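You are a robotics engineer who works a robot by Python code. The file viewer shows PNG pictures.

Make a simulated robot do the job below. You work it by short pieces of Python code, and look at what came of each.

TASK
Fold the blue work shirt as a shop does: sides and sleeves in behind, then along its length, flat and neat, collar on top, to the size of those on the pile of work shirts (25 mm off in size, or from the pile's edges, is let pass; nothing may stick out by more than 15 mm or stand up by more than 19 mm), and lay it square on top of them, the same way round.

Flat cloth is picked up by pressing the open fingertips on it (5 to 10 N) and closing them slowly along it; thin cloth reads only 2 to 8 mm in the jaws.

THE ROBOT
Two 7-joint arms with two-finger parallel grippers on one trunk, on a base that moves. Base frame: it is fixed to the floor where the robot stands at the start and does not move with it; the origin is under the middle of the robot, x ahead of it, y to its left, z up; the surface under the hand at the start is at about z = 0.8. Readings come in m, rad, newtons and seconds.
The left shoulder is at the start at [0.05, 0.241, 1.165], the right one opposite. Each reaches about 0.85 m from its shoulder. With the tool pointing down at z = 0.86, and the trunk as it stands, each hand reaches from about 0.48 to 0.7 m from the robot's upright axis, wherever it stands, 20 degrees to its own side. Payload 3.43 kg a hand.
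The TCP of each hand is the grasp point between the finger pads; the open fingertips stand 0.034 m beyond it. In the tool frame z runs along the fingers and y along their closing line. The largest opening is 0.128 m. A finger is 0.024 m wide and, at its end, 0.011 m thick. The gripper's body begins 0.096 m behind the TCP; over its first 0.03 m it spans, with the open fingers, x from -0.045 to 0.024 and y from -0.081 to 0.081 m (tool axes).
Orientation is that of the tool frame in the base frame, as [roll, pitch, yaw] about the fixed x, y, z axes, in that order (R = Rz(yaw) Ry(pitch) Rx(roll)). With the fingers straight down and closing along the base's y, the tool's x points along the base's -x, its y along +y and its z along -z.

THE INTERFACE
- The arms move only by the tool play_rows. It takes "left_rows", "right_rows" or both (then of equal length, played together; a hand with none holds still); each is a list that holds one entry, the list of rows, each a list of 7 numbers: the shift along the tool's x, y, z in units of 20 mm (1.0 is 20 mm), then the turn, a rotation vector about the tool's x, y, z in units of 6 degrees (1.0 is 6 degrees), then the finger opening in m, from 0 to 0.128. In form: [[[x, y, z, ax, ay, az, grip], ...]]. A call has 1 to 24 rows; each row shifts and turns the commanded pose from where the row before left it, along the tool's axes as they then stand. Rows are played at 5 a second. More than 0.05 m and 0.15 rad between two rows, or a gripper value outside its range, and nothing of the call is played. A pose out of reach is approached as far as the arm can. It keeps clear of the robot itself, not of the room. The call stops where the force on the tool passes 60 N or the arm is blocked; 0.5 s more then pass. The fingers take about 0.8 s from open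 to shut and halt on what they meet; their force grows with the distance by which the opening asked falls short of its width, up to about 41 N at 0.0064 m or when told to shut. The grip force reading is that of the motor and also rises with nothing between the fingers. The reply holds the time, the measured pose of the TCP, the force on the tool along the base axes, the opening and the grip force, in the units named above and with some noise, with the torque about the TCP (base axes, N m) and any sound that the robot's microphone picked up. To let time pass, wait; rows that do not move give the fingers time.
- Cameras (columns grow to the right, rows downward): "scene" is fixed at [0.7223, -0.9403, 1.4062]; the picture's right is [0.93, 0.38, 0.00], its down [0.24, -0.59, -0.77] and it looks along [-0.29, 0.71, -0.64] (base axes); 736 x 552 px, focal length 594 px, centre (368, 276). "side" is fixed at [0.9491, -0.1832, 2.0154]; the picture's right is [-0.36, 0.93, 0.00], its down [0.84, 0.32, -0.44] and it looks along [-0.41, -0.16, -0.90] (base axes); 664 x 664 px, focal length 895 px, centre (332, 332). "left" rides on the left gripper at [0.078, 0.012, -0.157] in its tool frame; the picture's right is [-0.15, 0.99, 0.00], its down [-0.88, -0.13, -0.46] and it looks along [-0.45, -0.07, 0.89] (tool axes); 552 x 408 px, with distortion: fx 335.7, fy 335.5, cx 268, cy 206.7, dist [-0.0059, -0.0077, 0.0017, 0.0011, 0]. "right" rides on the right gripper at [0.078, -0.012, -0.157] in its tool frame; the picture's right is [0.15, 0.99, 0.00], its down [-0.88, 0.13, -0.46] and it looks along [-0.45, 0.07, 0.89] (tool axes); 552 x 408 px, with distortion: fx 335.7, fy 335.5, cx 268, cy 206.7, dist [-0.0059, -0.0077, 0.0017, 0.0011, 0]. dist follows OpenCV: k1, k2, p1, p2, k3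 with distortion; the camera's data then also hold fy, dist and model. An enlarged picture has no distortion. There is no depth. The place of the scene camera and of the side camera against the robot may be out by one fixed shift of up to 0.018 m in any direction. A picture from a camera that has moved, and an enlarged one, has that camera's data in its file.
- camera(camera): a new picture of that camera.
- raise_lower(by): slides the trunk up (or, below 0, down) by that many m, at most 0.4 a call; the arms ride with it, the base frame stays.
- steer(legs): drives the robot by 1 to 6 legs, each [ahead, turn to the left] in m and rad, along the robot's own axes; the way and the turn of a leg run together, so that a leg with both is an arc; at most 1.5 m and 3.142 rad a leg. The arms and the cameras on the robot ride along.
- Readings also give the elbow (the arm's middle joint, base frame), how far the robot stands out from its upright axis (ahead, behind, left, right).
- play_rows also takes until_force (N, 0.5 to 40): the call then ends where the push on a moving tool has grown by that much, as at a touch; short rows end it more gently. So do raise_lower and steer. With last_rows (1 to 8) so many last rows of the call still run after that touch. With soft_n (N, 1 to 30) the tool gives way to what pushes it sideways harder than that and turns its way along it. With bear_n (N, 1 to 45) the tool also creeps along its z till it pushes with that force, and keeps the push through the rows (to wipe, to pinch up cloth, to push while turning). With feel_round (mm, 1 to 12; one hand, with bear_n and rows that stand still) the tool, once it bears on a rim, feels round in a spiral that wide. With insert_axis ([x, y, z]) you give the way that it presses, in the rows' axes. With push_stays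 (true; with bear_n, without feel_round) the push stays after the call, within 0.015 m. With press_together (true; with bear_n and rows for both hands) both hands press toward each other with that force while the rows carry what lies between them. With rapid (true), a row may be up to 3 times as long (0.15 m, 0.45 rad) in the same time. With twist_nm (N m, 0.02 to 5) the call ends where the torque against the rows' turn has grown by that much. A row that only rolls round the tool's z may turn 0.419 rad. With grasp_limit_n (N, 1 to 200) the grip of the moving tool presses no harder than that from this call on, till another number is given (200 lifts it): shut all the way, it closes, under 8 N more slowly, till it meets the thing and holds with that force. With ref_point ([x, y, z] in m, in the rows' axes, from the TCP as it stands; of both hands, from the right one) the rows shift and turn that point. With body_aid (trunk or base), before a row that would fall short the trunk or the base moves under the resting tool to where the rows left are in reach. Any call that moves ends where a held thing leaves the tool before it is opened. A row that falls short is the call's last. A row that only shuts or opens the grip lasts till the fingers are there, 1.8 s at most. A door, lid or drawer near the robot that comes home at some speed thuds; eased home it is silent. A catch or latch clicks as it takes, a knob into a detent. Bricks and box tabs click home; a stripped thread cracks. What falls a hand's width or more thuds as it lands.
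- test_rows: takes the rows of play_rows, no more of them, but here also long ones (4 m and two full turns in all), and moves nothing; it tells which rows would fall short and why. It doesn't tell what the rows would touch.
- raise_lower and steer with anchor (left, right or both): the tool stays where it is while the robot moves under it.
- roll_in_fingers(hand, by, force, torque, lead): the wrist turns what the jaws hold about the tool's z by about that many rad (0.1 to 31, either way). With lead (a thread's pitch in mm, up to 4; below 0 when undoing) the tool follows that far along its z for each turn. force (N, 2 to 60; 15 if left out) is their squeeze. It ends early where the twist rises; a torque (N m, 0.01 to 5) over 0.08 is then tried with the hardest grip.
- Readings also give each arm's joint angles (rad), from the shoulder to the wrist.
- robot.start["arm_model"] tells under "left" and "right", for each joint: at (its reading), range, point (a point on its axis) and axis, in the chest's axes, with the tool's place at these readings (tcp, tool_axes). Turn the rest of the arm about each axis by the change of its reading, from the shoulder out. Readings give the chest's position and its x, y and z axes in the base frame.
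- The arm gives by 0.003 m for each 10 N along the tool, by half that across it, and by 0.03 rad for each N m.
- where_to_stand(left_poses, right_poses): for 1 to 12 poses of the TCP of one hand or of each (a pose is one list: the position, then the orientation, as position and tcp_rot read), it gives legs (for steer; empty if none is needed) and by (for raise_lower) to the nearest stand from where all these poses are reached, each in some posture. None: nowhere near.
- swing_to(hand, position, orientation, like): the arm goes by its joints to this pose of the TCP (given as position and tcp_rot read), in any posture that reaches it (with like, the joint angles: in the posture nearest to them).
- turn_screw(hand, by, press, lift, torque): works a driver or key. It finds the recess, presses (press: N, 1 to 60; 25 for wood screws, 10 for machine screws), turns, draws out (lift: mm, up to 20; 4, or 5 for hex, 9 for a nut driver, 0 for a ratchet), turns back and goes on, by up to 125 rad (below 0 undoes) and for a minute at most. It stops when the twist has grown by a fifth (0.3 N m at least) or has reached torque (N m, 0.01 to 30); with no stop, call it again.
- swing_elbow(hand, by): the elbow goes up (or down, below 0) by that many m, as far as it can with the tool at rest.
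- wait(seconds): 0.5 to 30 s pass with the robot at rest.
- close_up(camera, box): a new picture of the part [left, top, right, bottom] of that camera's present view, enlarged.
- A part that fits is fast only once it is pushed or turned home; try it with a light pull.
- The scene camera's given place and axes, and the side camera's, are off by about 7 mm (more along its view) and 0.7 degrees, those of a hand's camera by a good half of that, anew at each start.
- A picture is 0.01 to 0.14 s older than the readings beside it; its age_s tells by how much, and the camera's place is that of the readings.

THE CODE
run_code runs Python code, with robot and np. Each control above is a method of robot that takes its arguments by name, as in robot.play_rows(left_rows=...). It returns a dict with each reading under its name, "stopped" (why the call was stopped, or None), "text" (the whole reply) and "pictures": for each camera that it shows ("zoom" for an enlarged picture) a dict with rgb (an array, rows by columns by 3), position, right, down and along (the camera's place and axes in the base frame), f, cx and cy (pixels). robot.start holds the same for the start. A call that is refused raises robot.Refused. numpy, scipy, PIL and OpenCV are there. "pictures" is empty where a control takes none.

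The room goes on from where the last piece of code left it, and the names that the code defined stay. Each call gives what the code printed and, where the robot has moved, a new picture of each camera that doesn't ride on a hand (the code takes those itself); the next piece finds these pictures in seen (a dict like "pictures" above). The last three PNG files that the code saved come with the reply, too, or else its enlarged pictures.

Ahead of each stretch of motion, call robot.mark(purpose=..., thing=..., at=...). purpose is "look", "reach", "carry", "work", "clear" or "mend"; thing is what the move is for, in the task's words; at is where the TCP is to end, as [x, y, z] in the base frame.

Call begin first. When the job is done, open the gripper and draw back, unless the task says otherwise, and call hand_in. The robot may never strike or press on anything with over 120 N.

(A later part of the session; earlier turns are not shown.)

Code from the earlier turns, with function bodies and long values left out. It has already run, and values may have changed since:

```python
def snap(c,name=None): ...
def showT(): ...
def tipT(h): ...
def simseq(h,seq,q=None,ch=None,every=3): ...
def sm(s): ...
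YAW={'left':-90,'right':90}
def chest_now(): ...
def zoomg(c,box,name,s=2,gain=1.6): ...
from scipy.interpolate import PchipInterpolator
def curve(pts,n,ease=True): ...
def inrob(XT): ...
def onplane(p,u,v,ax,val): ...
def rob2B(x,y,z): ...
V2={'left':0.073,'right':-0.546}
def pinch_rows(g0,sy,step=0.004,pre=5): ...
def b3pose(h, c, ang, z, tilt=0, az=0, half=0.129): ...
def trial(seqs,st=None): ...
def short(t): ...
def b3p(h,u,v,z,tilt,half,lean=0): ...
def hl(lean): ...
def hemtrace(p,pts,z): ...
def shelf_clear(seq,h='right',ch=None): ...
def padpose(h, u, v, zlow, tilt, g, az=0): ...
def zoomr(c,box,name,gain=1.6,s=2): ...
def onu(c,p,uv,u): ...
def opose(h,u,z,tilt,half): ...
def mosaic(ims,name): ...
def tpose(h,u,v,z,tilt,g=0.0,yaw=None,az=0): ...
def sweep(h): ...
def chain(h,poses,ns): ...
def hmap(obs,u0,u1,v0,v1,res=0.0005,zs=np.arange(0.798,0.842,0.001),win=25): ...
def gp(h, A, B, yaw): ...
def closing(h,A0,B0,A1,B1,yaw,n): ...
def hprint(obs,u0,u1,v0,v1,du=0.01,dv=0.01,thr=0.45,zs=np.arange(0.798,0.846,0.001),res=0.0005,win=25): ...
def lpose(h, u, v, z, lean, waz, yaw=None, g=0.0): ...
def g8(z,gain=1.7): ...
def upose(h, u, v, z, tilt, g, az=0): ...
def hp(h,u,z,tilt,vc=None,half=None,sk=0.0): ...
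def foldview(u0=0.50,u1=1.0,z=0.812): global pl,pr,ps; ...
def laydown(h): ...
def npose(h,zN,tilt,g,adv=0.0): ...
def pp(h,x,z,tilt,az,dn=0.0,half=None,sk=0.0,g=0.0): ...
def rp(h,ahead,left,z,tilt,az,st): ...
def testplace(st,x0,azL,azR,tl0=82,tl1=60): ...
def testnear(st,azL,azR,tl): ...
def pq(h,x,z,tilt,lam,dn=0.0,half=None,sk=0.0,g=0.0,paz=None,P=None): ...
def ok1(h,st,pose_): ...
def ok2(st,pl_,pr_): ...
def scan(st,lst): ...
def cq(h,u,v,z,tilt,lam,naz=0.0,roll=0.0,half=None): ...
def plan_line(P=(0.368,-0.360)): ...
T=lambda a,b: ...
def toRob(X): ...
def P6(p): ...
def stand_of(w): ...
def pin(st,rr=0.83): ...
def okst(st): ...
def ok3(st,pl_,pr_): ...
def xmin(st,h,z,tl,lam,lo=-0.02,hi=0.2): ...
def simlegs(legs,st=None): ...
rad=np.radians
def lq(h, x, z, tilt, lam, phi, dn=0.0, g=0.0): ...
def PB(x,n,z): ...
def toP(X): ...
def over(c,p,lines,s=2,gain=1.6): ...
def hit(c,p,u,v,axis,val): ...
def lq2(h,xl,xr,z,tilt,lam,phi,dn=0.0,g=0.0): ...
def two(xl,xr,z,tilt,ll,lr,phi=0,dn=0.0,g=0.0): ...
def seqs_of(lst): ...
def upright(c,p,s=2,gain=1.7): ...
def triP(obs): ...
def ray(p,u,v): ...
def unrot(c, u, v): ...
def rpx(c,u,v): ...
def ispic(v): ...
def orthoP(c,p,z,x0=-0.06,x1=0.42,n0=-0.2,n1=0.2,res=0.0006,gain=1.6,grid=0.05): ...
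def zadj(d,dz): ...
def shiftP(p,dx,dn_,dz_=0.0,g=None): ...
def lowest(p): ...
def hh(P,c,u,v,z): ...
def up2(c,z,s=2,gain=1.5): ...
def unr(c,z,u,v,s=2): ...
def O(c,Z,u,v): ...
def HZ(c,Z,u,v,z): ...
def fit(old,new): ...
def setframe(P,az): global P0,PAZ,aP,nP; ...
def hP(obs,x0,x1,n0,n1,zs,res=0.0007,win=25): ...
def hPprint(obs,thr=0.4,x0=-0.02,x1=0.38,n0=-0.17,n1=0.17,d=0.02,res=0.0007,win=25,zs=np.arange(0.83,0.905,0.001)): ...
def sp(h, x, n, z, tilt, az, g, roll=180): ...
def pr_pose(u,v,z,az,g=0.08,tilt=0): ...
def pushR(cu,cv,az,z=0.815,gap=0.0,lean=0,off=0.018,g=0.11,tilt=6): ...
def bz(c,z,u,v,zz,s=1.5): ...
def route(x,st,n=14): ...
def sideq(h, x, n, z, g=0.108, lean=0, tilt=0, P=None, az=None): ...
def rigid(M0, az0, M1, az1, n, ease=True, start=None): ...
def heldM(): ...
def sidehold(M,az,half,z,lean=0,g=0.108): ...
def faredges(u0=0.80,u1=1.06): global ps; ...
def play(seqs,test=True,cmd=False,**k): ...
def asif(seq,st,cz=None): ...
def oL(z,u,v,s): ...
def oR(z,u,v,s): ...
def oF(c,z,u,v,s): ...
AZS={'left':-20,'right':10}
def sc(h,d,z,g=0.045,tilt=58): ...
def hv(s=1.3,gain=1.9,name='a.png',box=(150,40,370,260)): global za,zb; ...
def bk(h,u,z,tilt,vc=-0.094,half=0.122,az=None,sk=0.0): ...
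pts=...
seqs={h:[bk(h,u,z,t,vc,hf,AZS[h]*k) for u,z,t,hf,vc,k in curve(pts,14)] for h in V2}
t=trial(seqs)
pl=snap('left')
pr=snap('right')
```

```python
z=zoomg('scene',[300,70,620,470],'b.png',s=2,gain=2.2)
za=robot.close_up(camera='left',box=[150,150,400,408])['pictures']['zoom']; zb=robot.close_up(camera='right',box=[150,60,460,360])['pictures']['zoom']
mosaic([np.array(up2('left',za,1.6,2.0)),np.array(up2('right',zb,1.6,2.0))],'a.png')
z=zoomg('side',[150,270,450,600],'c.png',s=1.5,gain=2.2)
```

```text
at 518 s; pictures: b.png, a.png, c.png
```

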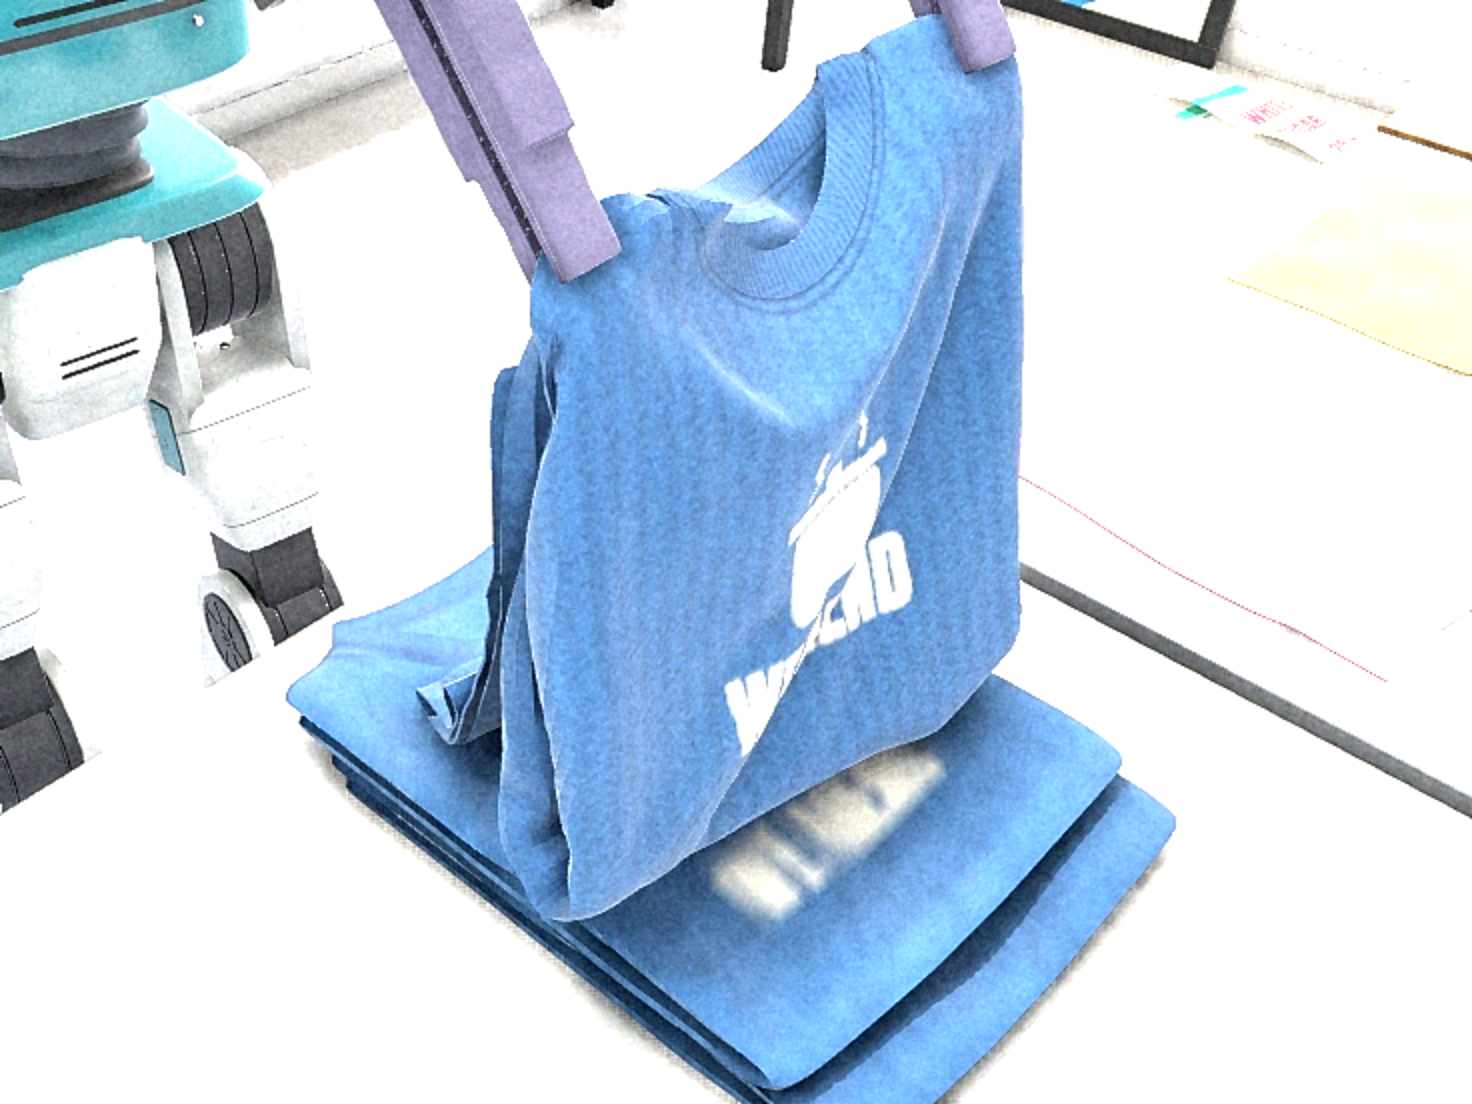

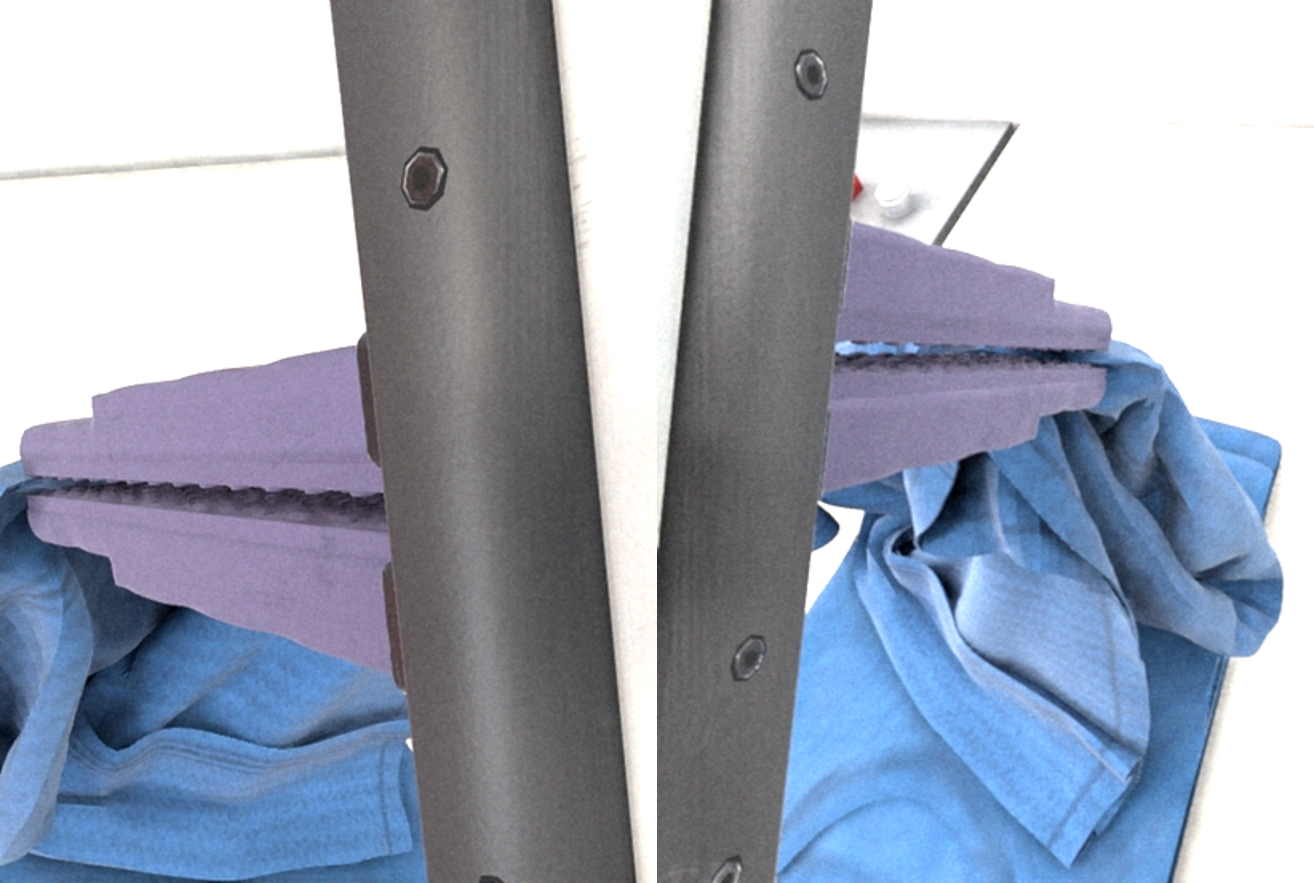

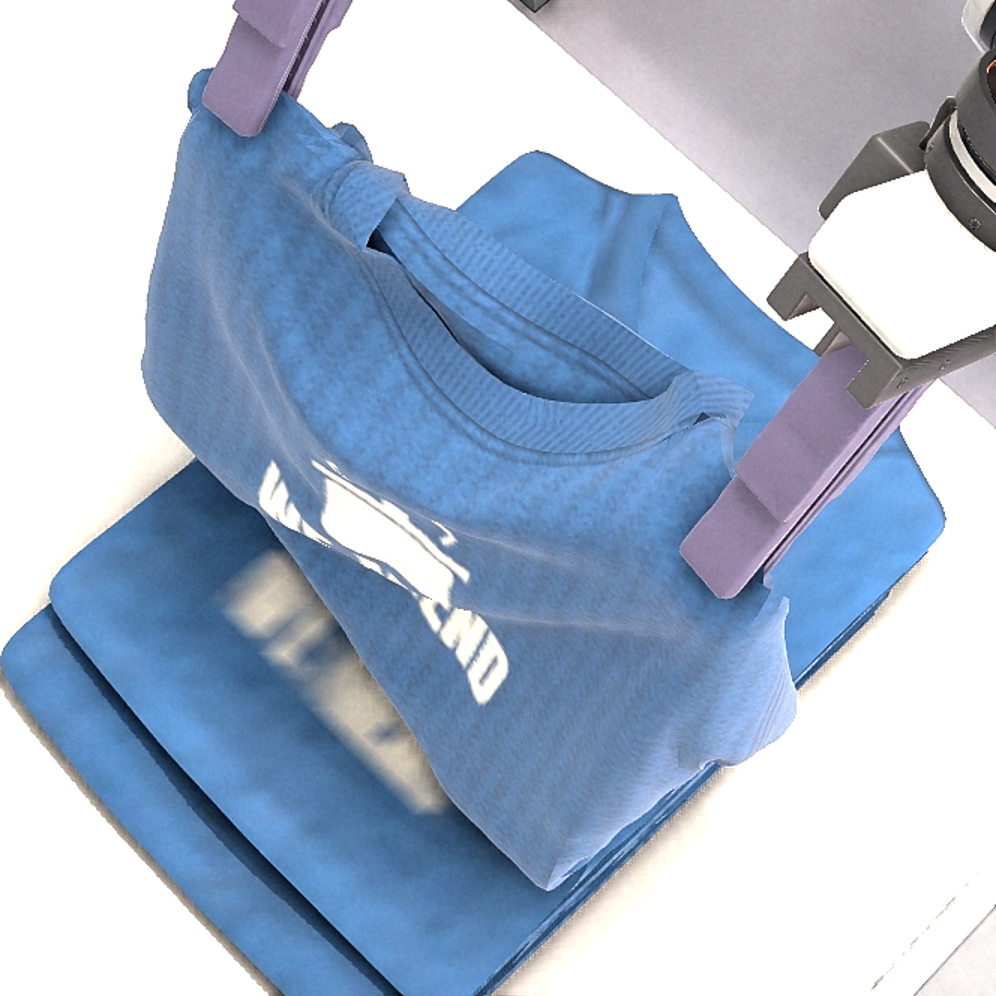

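```python
zb=robot.close_up(camera='right',box=[255,120,395,290])['pictures']['zoom']
up2('right',zb,2.6,2.2).save('a.png')
z=zoomg('scene',[355,140,455,260],'b.png',s=2,gain=2.4)
z=zoomg('side',[185,280,285,380],'c.png',s=1.5,gain=2.2)
```

```text
at 518 s; pictures: a.png, b.png, c.png
```

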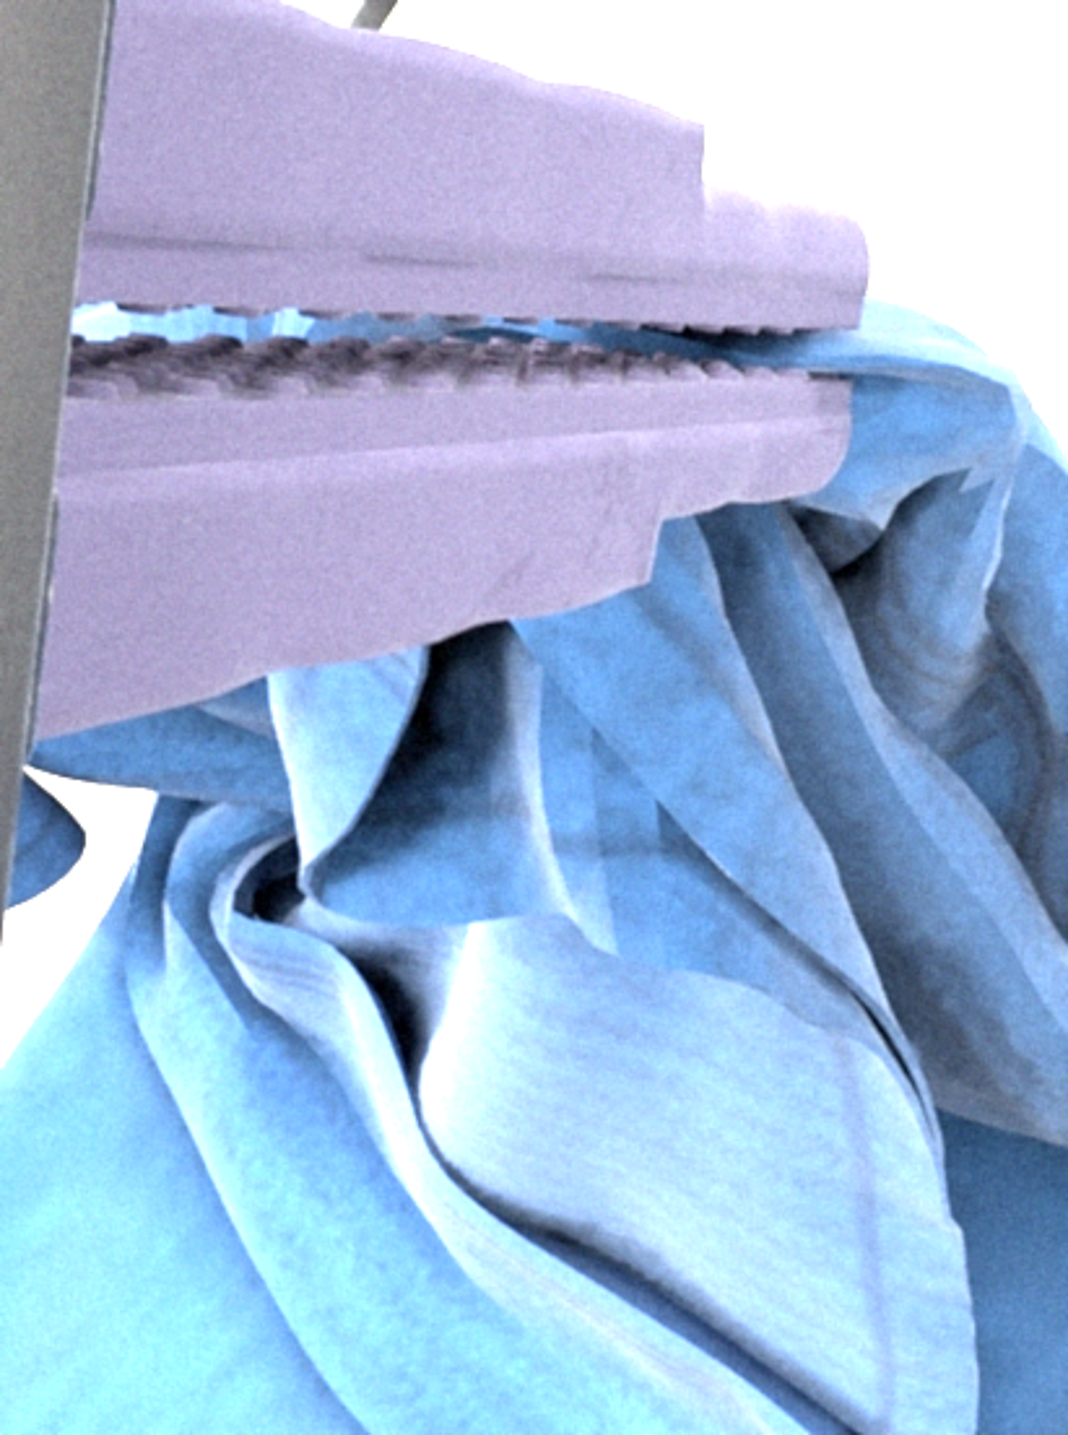

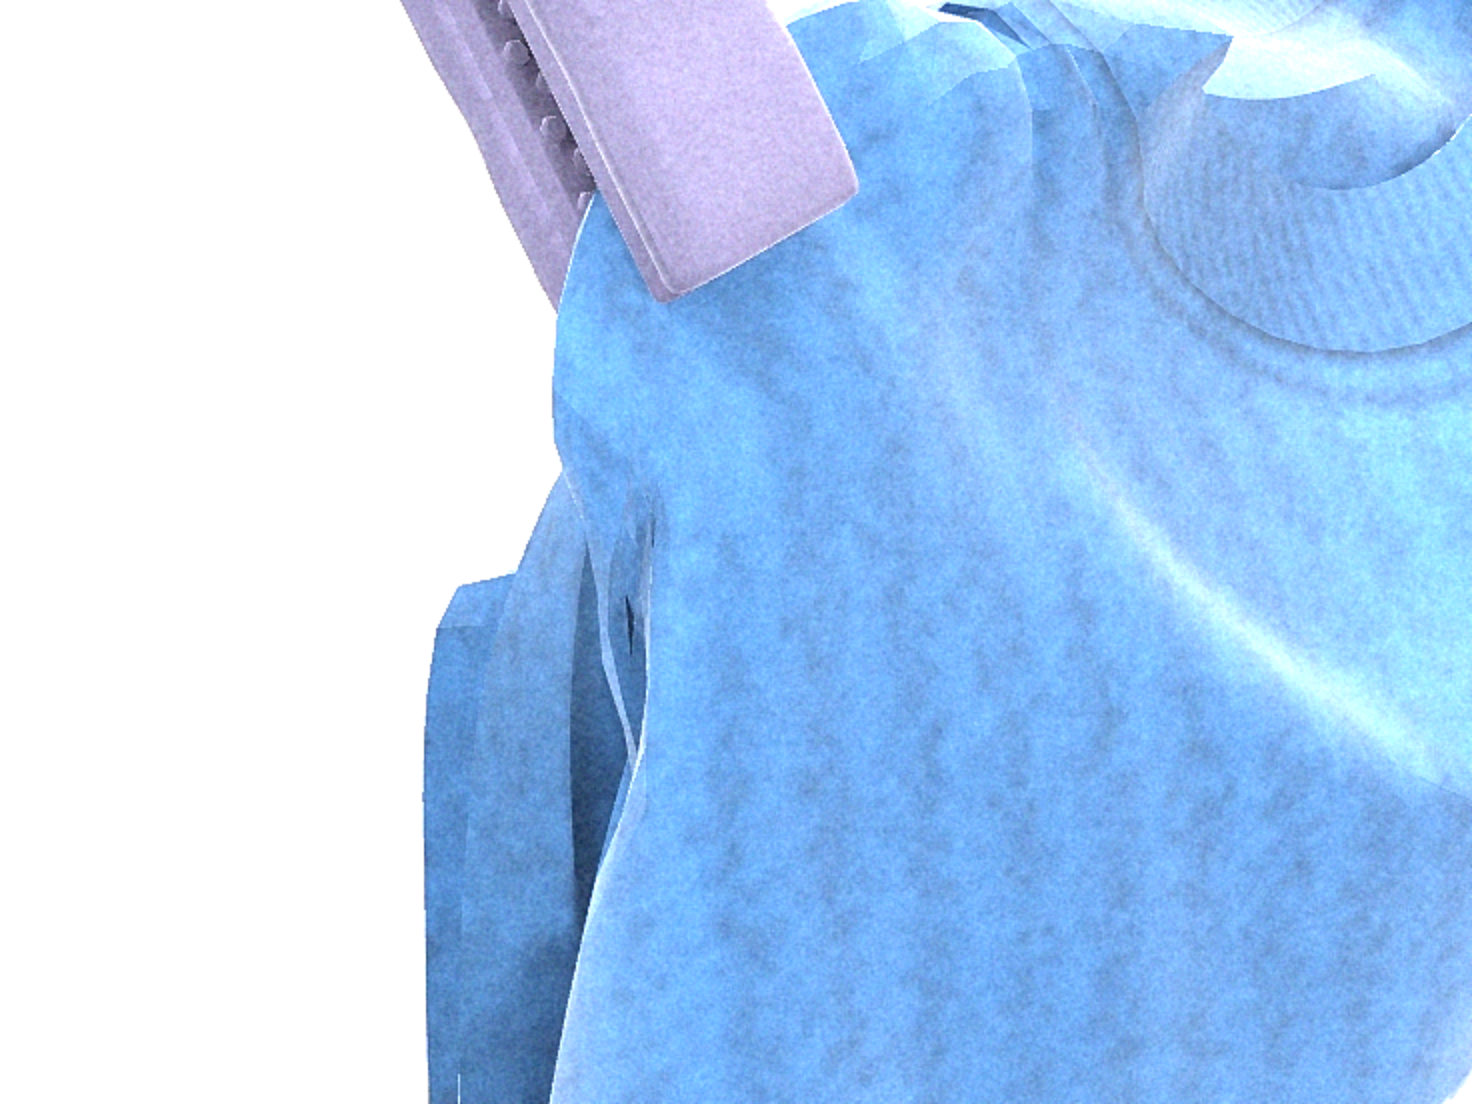

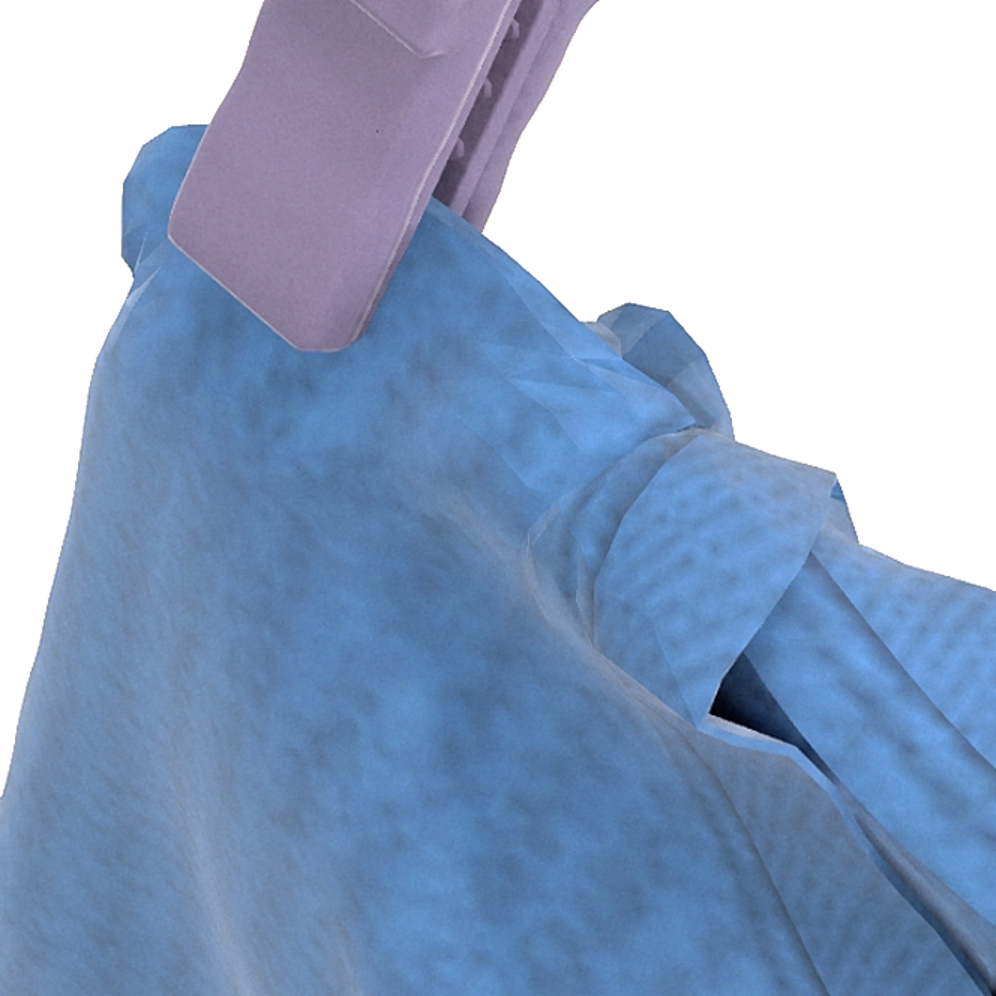

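```python
def bk2(u,z,tilt,vc,half,k=0.0): return {h:bk(h,u,z,tilt,vc,half,AZS[h]*k) for h in V2}
top=bk2(0.66,1.26,48,-0.088,0.130)
seqs={h:chain(h,[top[h]],[6]) for h in V2}
lo=bk2(0.66,1.17,48,-0.088,0.130)
sh={h:[lo[h],top[h],lo[h],top[h],top[h]] for h in V2}
print(short(trial({h:seqs[h]+sh[h] for h in V2})))
r=play(seqs); showT()
r=play(sh,test=False,rapid=True); showT()
pl=snap('left'); pr=snap('right')
mosaic([np.array(up2('left',pl,1.5,1.7)),np.array(up2('right',pr,1.5,1.7))],'a.png')
```

```text
every row is in reach
t 519.5 stopped None base (np.float64(0.037), np.float64(-0.053), np.float64(-7.7)) chest z 1.2185 out [0.65, 0.28, 0.46, 0.42]
  left [0.6347 0.0421 1.2824] z [ 0.74 -0.   -0.67] y [0.67 0.   0.74] F [-4.4  2.8 -1. ] w 0.0029 gf 15.1 el [0.4  0.29 1.28] q [ 1.76  0.55 -1.08  1.71  1.   -1.83 -0.51]
  right [ 0.6353 -0.2184  1.2826] z [ 0.74  0.   -0.67] y [-0.67  0.   -0.74] F [ 0.1 -0.8  1.3] w 0.0032 gf 41.8 el [ 0.31 -0.44  1.3 ] q [ 1.84  0.41 -1.22  1.51  1.11 -1.55 -0.67]
t 521.8 stopped None base (np.float64(0.037), np.float64(-0.053), np.float64(-7.7)) chest z 1.2179 out [0.65, 0.28, 0.46, 0.42]
  left [0.6366 0.0419 1.2815] z [ 0.75 -0.   -0.67] y [0.67 0.   0.75] F [-4.4  3.1 -1.1] w 0.0029 gf 15.5 el [0.4  0.29 1.28] q [ 1.77  0.56 -1.09  1.71  0.99 -1.81 -0.5 ]
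  right [ 0.6356 -0.218   1.2827] z [ 0.74 -0.   -0.67] y [-0.67 -0.   -0.74] F [0.3 0.3 1.2] w 0.0032 gf 40.6 el [ 0.31 -0.44  1.3 ] q [ 1.85  0.41 -1.23  1.51  1.11 -1.54 -0.67]
at 522 s; pictures: scene, side, a.png
```

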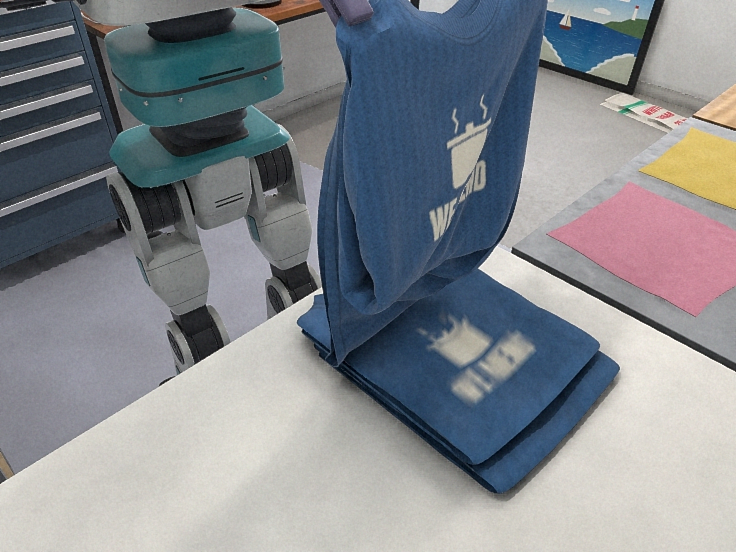

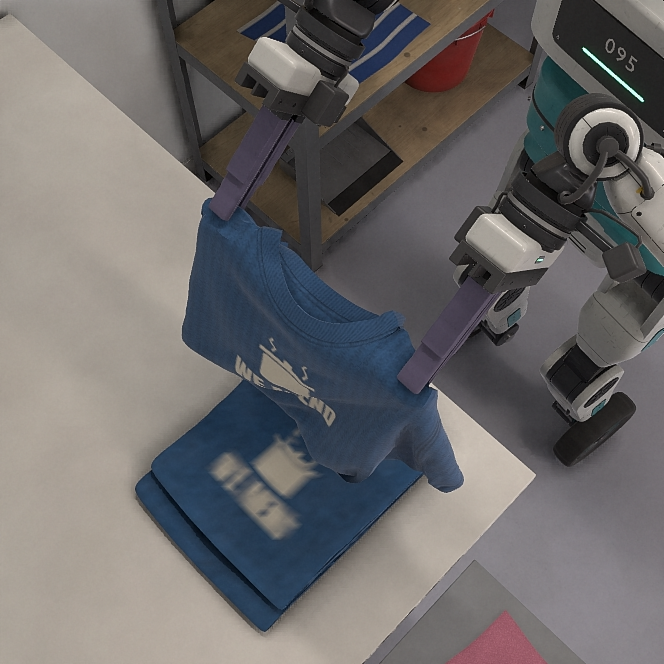

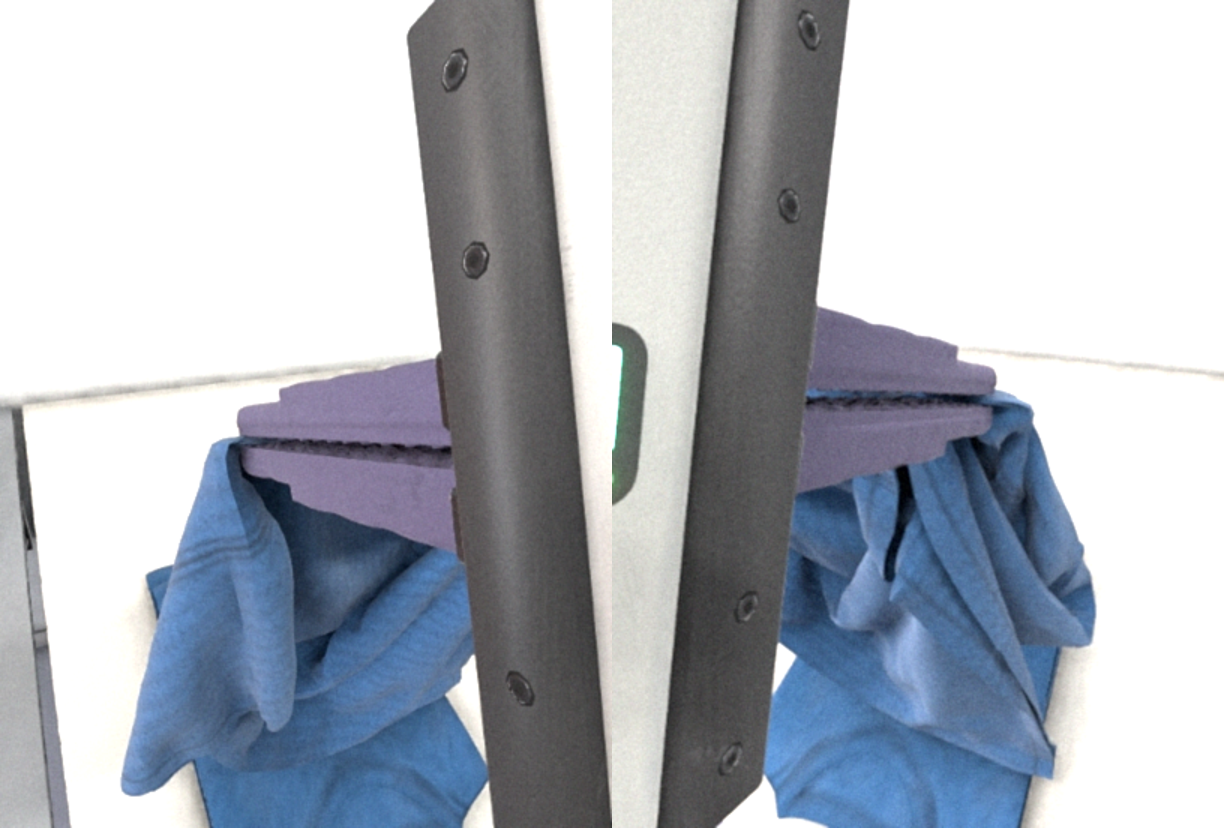

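```python
e=bk2(0.685,1.26,92,-0.088,0.130)
seqs={h:chain(h,[e[h]],[9]) for h in V2}
t=trial(seqs); print(short(t))
if t.startswith('every'):
    robot.mark(purpose='look',thing='hooked hem of the blue work shirt',at=e['right'][0].tolist())
    r=play(seqs); showT()
    pl=snap('left'); pr=snap('right')
    mosaic([np.array(up2('left',pl,1.5,1.9)),np.array(up2('right',pr,1.5,1.9))],'a.png')
    zb=robot.close_up(camera='right',box=[255,100,415,300])['pictures']['zoom']
    up2('right',zb,2.4,2.3).save('b.png')
```

```text
every row is in reach
t 525.7 stopped None base (np.float64(0.037), np.float64(-0.053), np.float64(-7.7)) chest z 1.2177 out [0.67, 0.28, 0.5, 0.46]
  left [0.6492 0.0425 1.2604] z [ 1.   -0.01  0.03] y [-0.03 -0.    1.  ] F [-2.3  3.5  0.2] w 0.0029 gf 15.1 el [0.38 0.34 1.21] q [ 1.52  0.74 -1.39  2.14  0.02 -1.53 -0.14]
  right [ 0.6498 -0.2179  1.2602] z [ 1.   -0.    0.04] y [ 0.04 -0.   -1.  ] F [0.3 0.3 1. ] w 0.0032 gf 40.6 el [ 0.29 -0.49  1.21] q [ 1.53  0.6  -1.41  1.96  0.03 -1.23 -0.13]
at 527 s; pictures: scene, side, a.png, b.png
```

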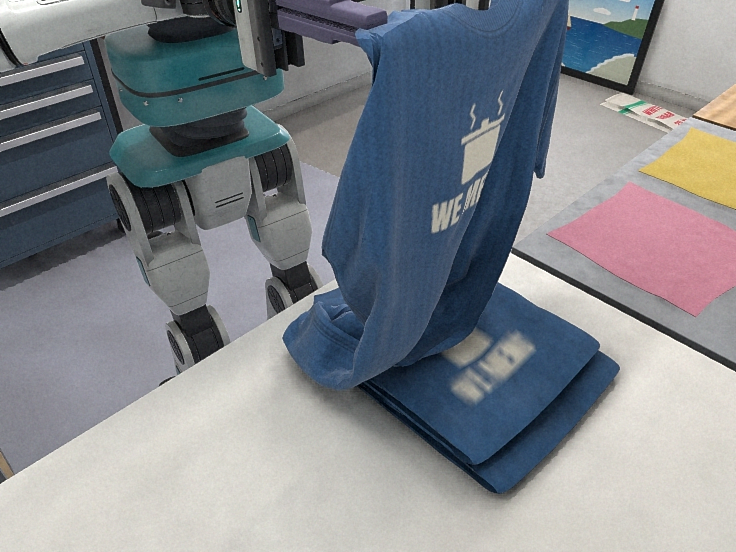

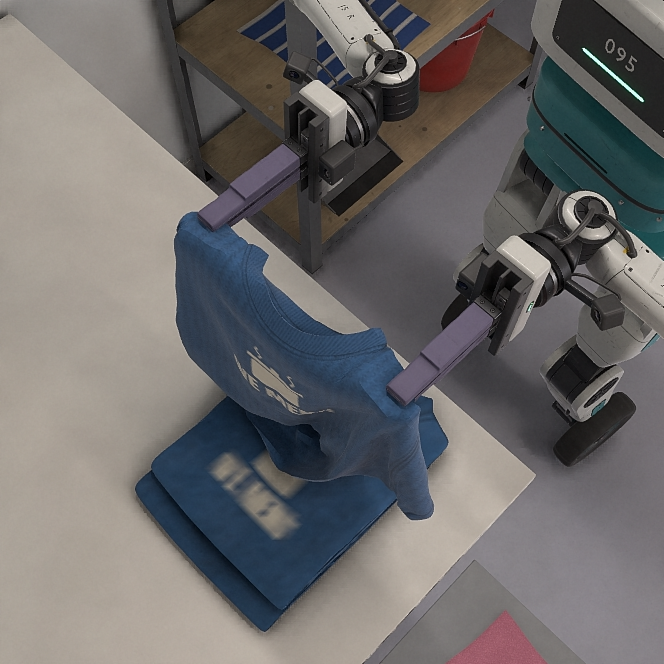

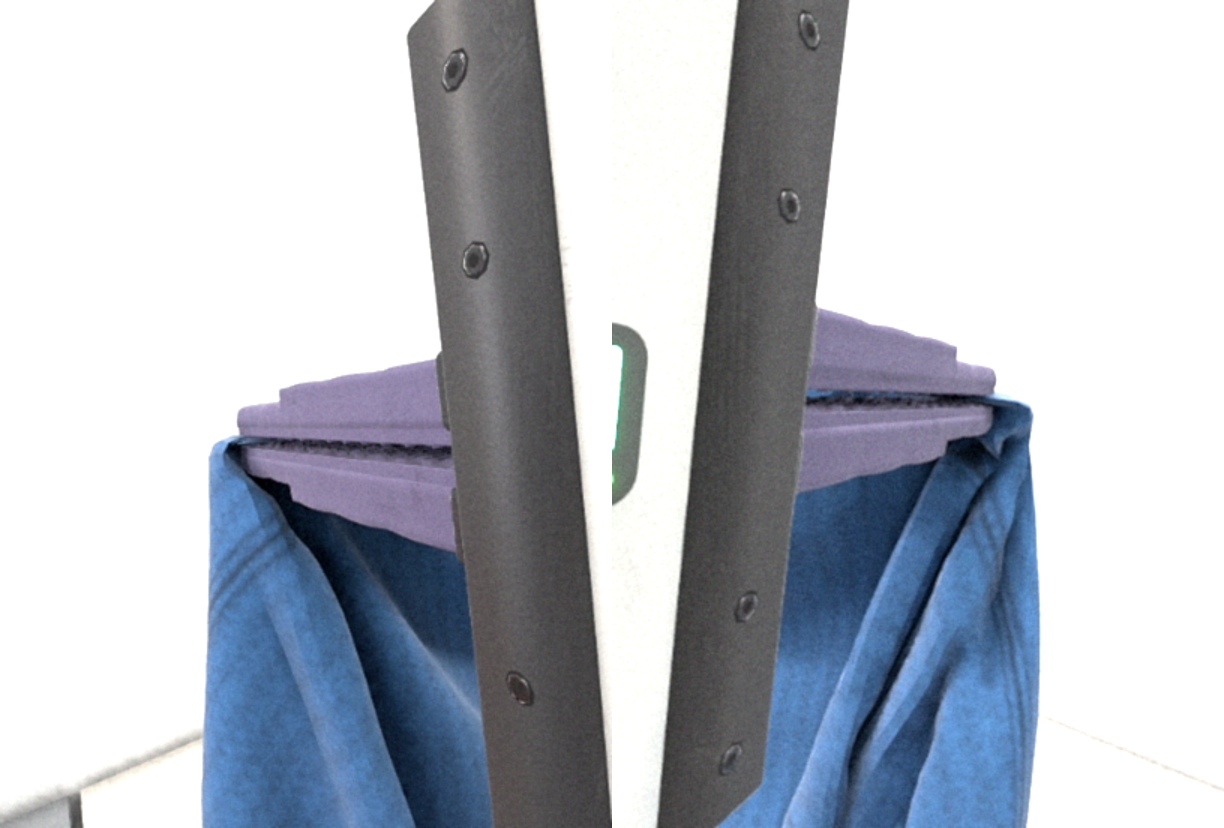

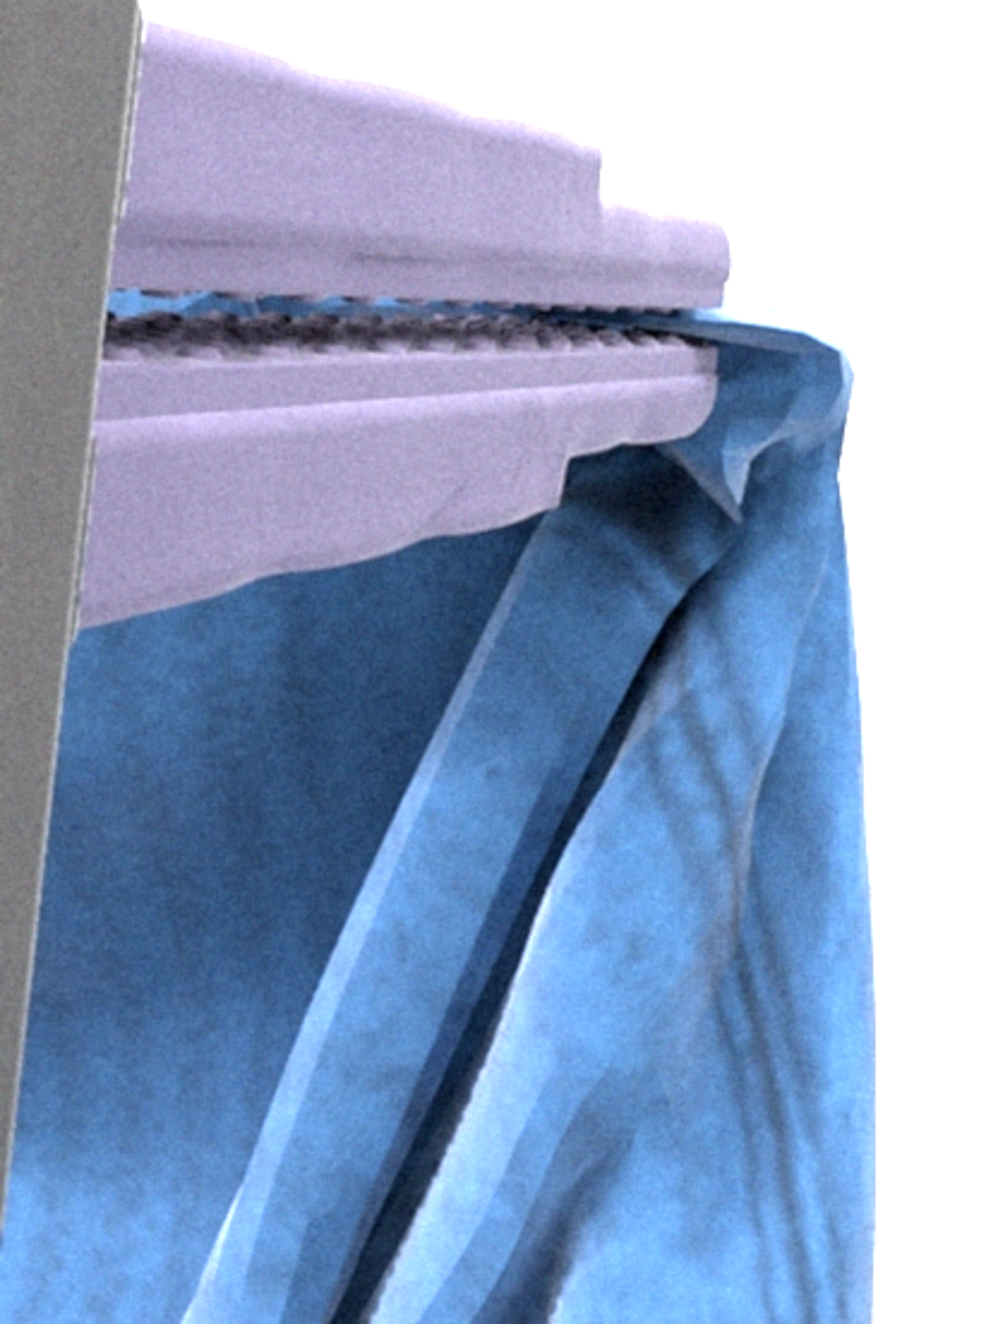

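```python
pts=[(0.684,1.261,92,0.130),(0.62,1.42,75,0.129),(0.54,1.53,62,0.129)]
seqs={h:[bk(h,u,z,t,-0.090,hf) for u,z,t,hf in curve(pts,12)] for h in V2}
t=trial(seqs); print(short(t))
if t.startswith('every'):
    robot.mark(purpose='mend',thing='blue work shirt',at=bk('left',1.185,0.82,50)[0].tolist())
    r=play(seqs); showT()
    pl=snap('left'); pr=snap('right')
    mosaic([np.array(up2('left',pl,1.5,1.9)),np.array(up2('right',pr,1.5,1.9))],'a.png')
```

```text
every row is in reach
t 530.6 stopped None base (np.float64(0.037), np.float64(-0.053), np.float64(-7.7)) chest z 1.218 out [0.53, 0.28, 0.42, 0.4]
  left [0.5089 0.0382 1.5464] z [ 0.89  0.   -0.46] y [ 0.46 -0.    0.89] F [-0.9  3.  -0.5] w 0.0029 gf 14.4 el [0.29 0.27 1.46] q [ 2.57  0.43 -1.35  1.39  1.38 -1.84 -0.59]
  right [ 0.5104 -0.2188  1.5452] z [ 0.88 -0.   -0.47] y [-0.47 -0.   -0.88] F [0.6 0.5 2.1] w 0.0032 gf 41.2 el [ 0.25 -0.41  1.43] q [ 2.33  0.33 -1.03  1.3   1.22 -1.79 -0.8 ]
at 531 s; pictures: scene, side, a.png
```

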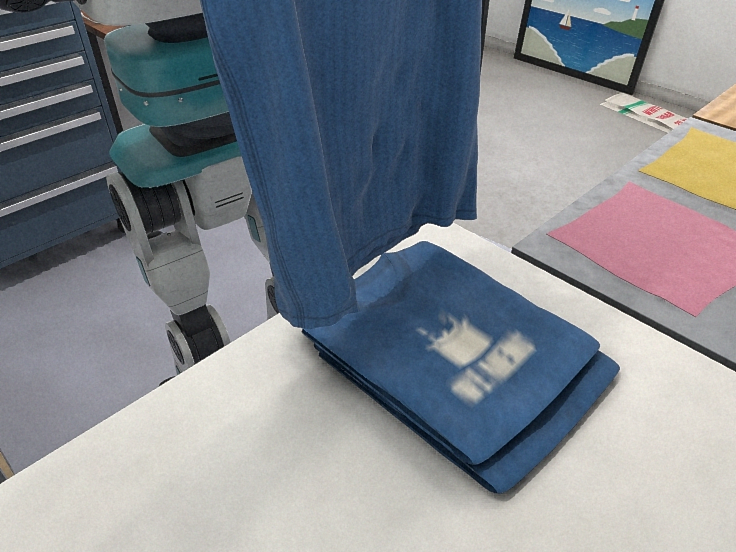

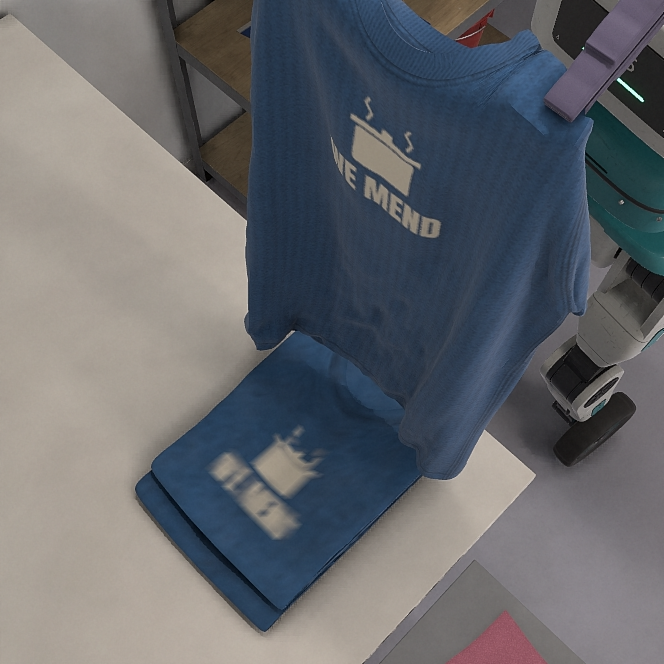

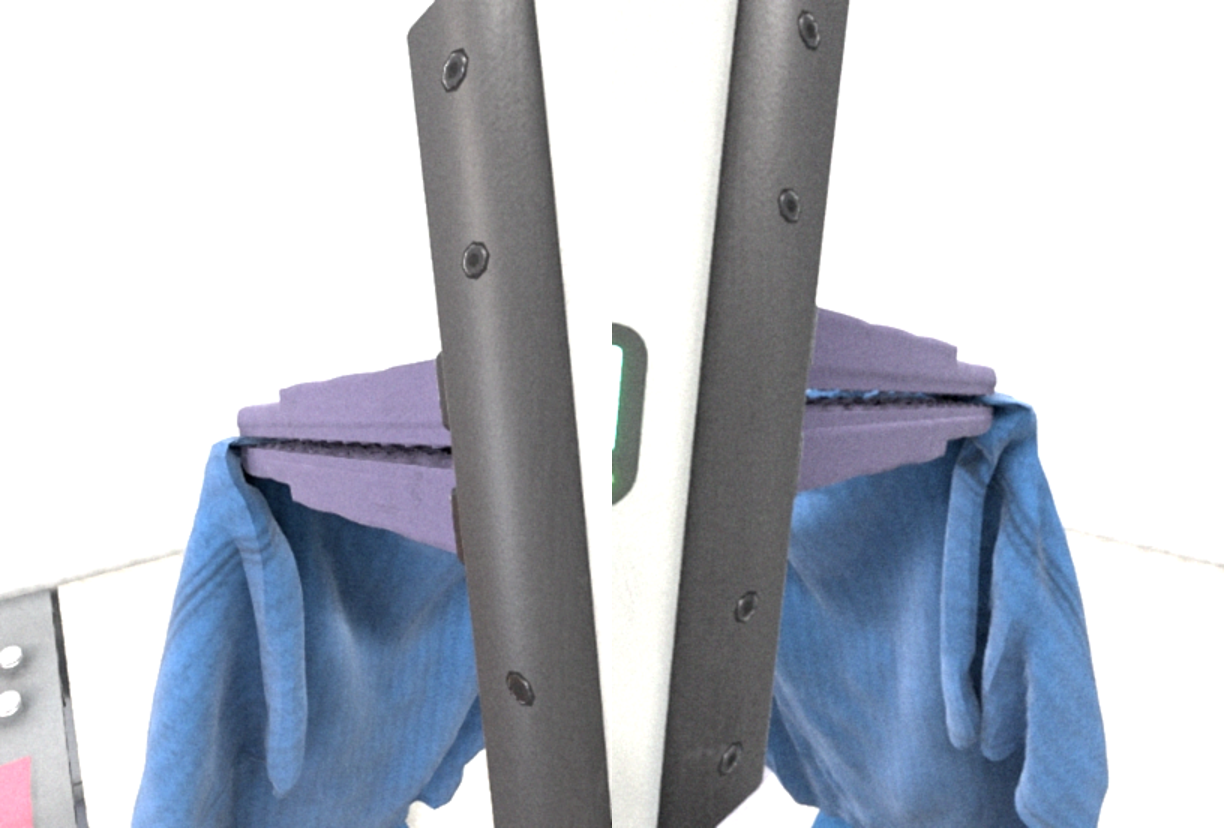

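```python
pts=[(0.54,1.53,62),(0.465,1.52,56),(0.44,1.46,48),(0.455,1.405,42),(0.56,1.365,42),(0.68,1.31,44),(0.775,1.245,46)]
seqs={h:[bk(h,u,z,t,-0.092,0.129) for u,z,t in curve(pts,22)] for h in V2}
t=trial(seqs); print(short(t))
if t.startswith('every'):
    r=play(seqs); showT()
    pl=snap('left'); pr=snap('right')
    mosaic([np.array(up2('left',pl,1.5,1.9)),np.array(up2('right',pr,1.5,1.9))],'a.png')
```

```text
every row is in reach
Traceback (most recent call last):
  File "code256", line 5, in <module>
    r=play(seqs); showT()
  File "code242", line 7, in play
    r=upd(robot.play_rows(**kw,**k))
          ~~~~~~~~~~~~~~~^^^^^^^^^^
Refused: row 18 steps farther than a row can; nothing moved
at 535 s; pictures: scene, side
```

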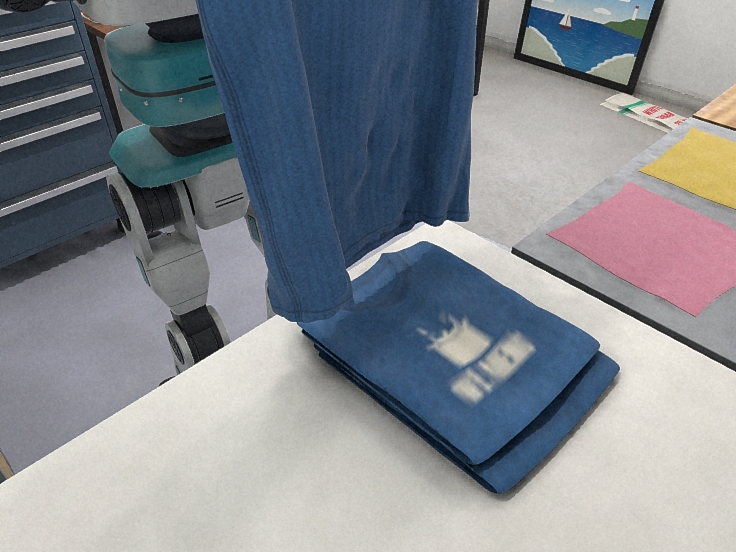

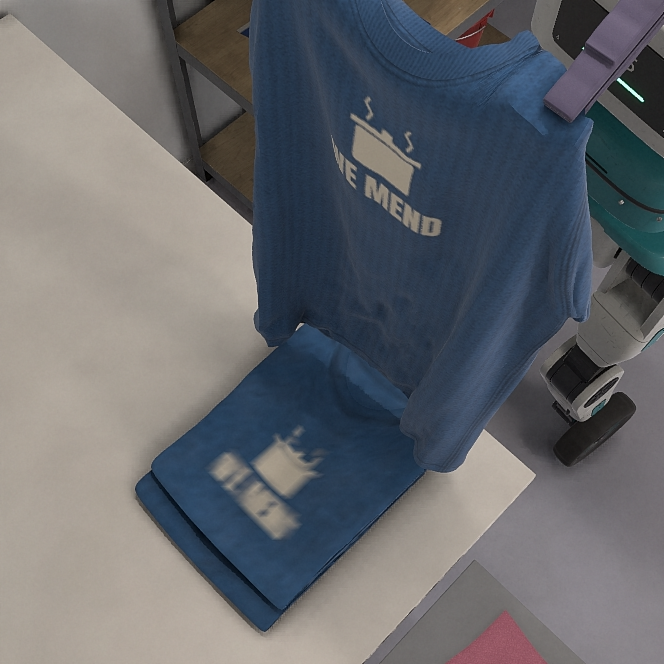

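```python
def curve2(pts,n,cols=(0,1),ease=True):
    pts=np.array(pts,float); d=np.r_[0,np.cumsum(np.linalg.norm(np.diff(pts[:,list(cols)],axis=0),axis=1)+1e-4)]
    f=PchipInterpolator(d/d[-1],pts); s=np.arange(1,n+1)/n
    return f(0.5*s+0.5*(3*s*s-2*s**3) if ease else s)
pts=[(0.54,1.53,62),(0.45,1.52,54),(0.415,1.47,46),(0.43,1.405,40),(0.55,1.365,42),(0.68,1.31,44),(0.775,1.245,46)]
seqs={h:[bk(h,u,z,t,-0.092,0.129) for u,z,t in curve2(pts,24)] for h in V2}
t=trial(seqs); print(short(t))
if t.startswith('every'):
    r=play(seqs); showT()
    pl=snap('left'); pr=snap('right')
    mosaic([np.array(up2('left',pl,1.5,1.9)),np.array(up2('right',pr,1.5,1.9))],'a.png')
```

```text
every row is in reach
t 541.3 stopped None base (np.float64(0.037), np.float64(-0.053), np.float64(-7.7)) chest z 1.2172 out [0.77, 0.28, 0.42, 0.32]
  left [0.7504 0.0366 1.267 ] z [ 0.71 -0.   -0.7 ] y [ 0.7  -0.    0.71] F [-3.2  4.8  0.4] w 0.0029 gf 14.3 el [0.39 0.25 1.35] q [ 2.06  0.42 -1.7   1.17  1.34 -1.31 -0.66]
  right [ 0.7507 -0.2202  1.2677] z [ 0.71  0.   -0.7 ] y [-0.7   0.   -0.71] F [0.9 0.4 0.5] w 0.0032 gf 41.2 el [ 0.33 -0.36  1.34] q [ 1.96  0.13 -1.56  0.8   1.4  -1.2  -0.99]
at 542 s; pictures: scene, side, a.png
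```

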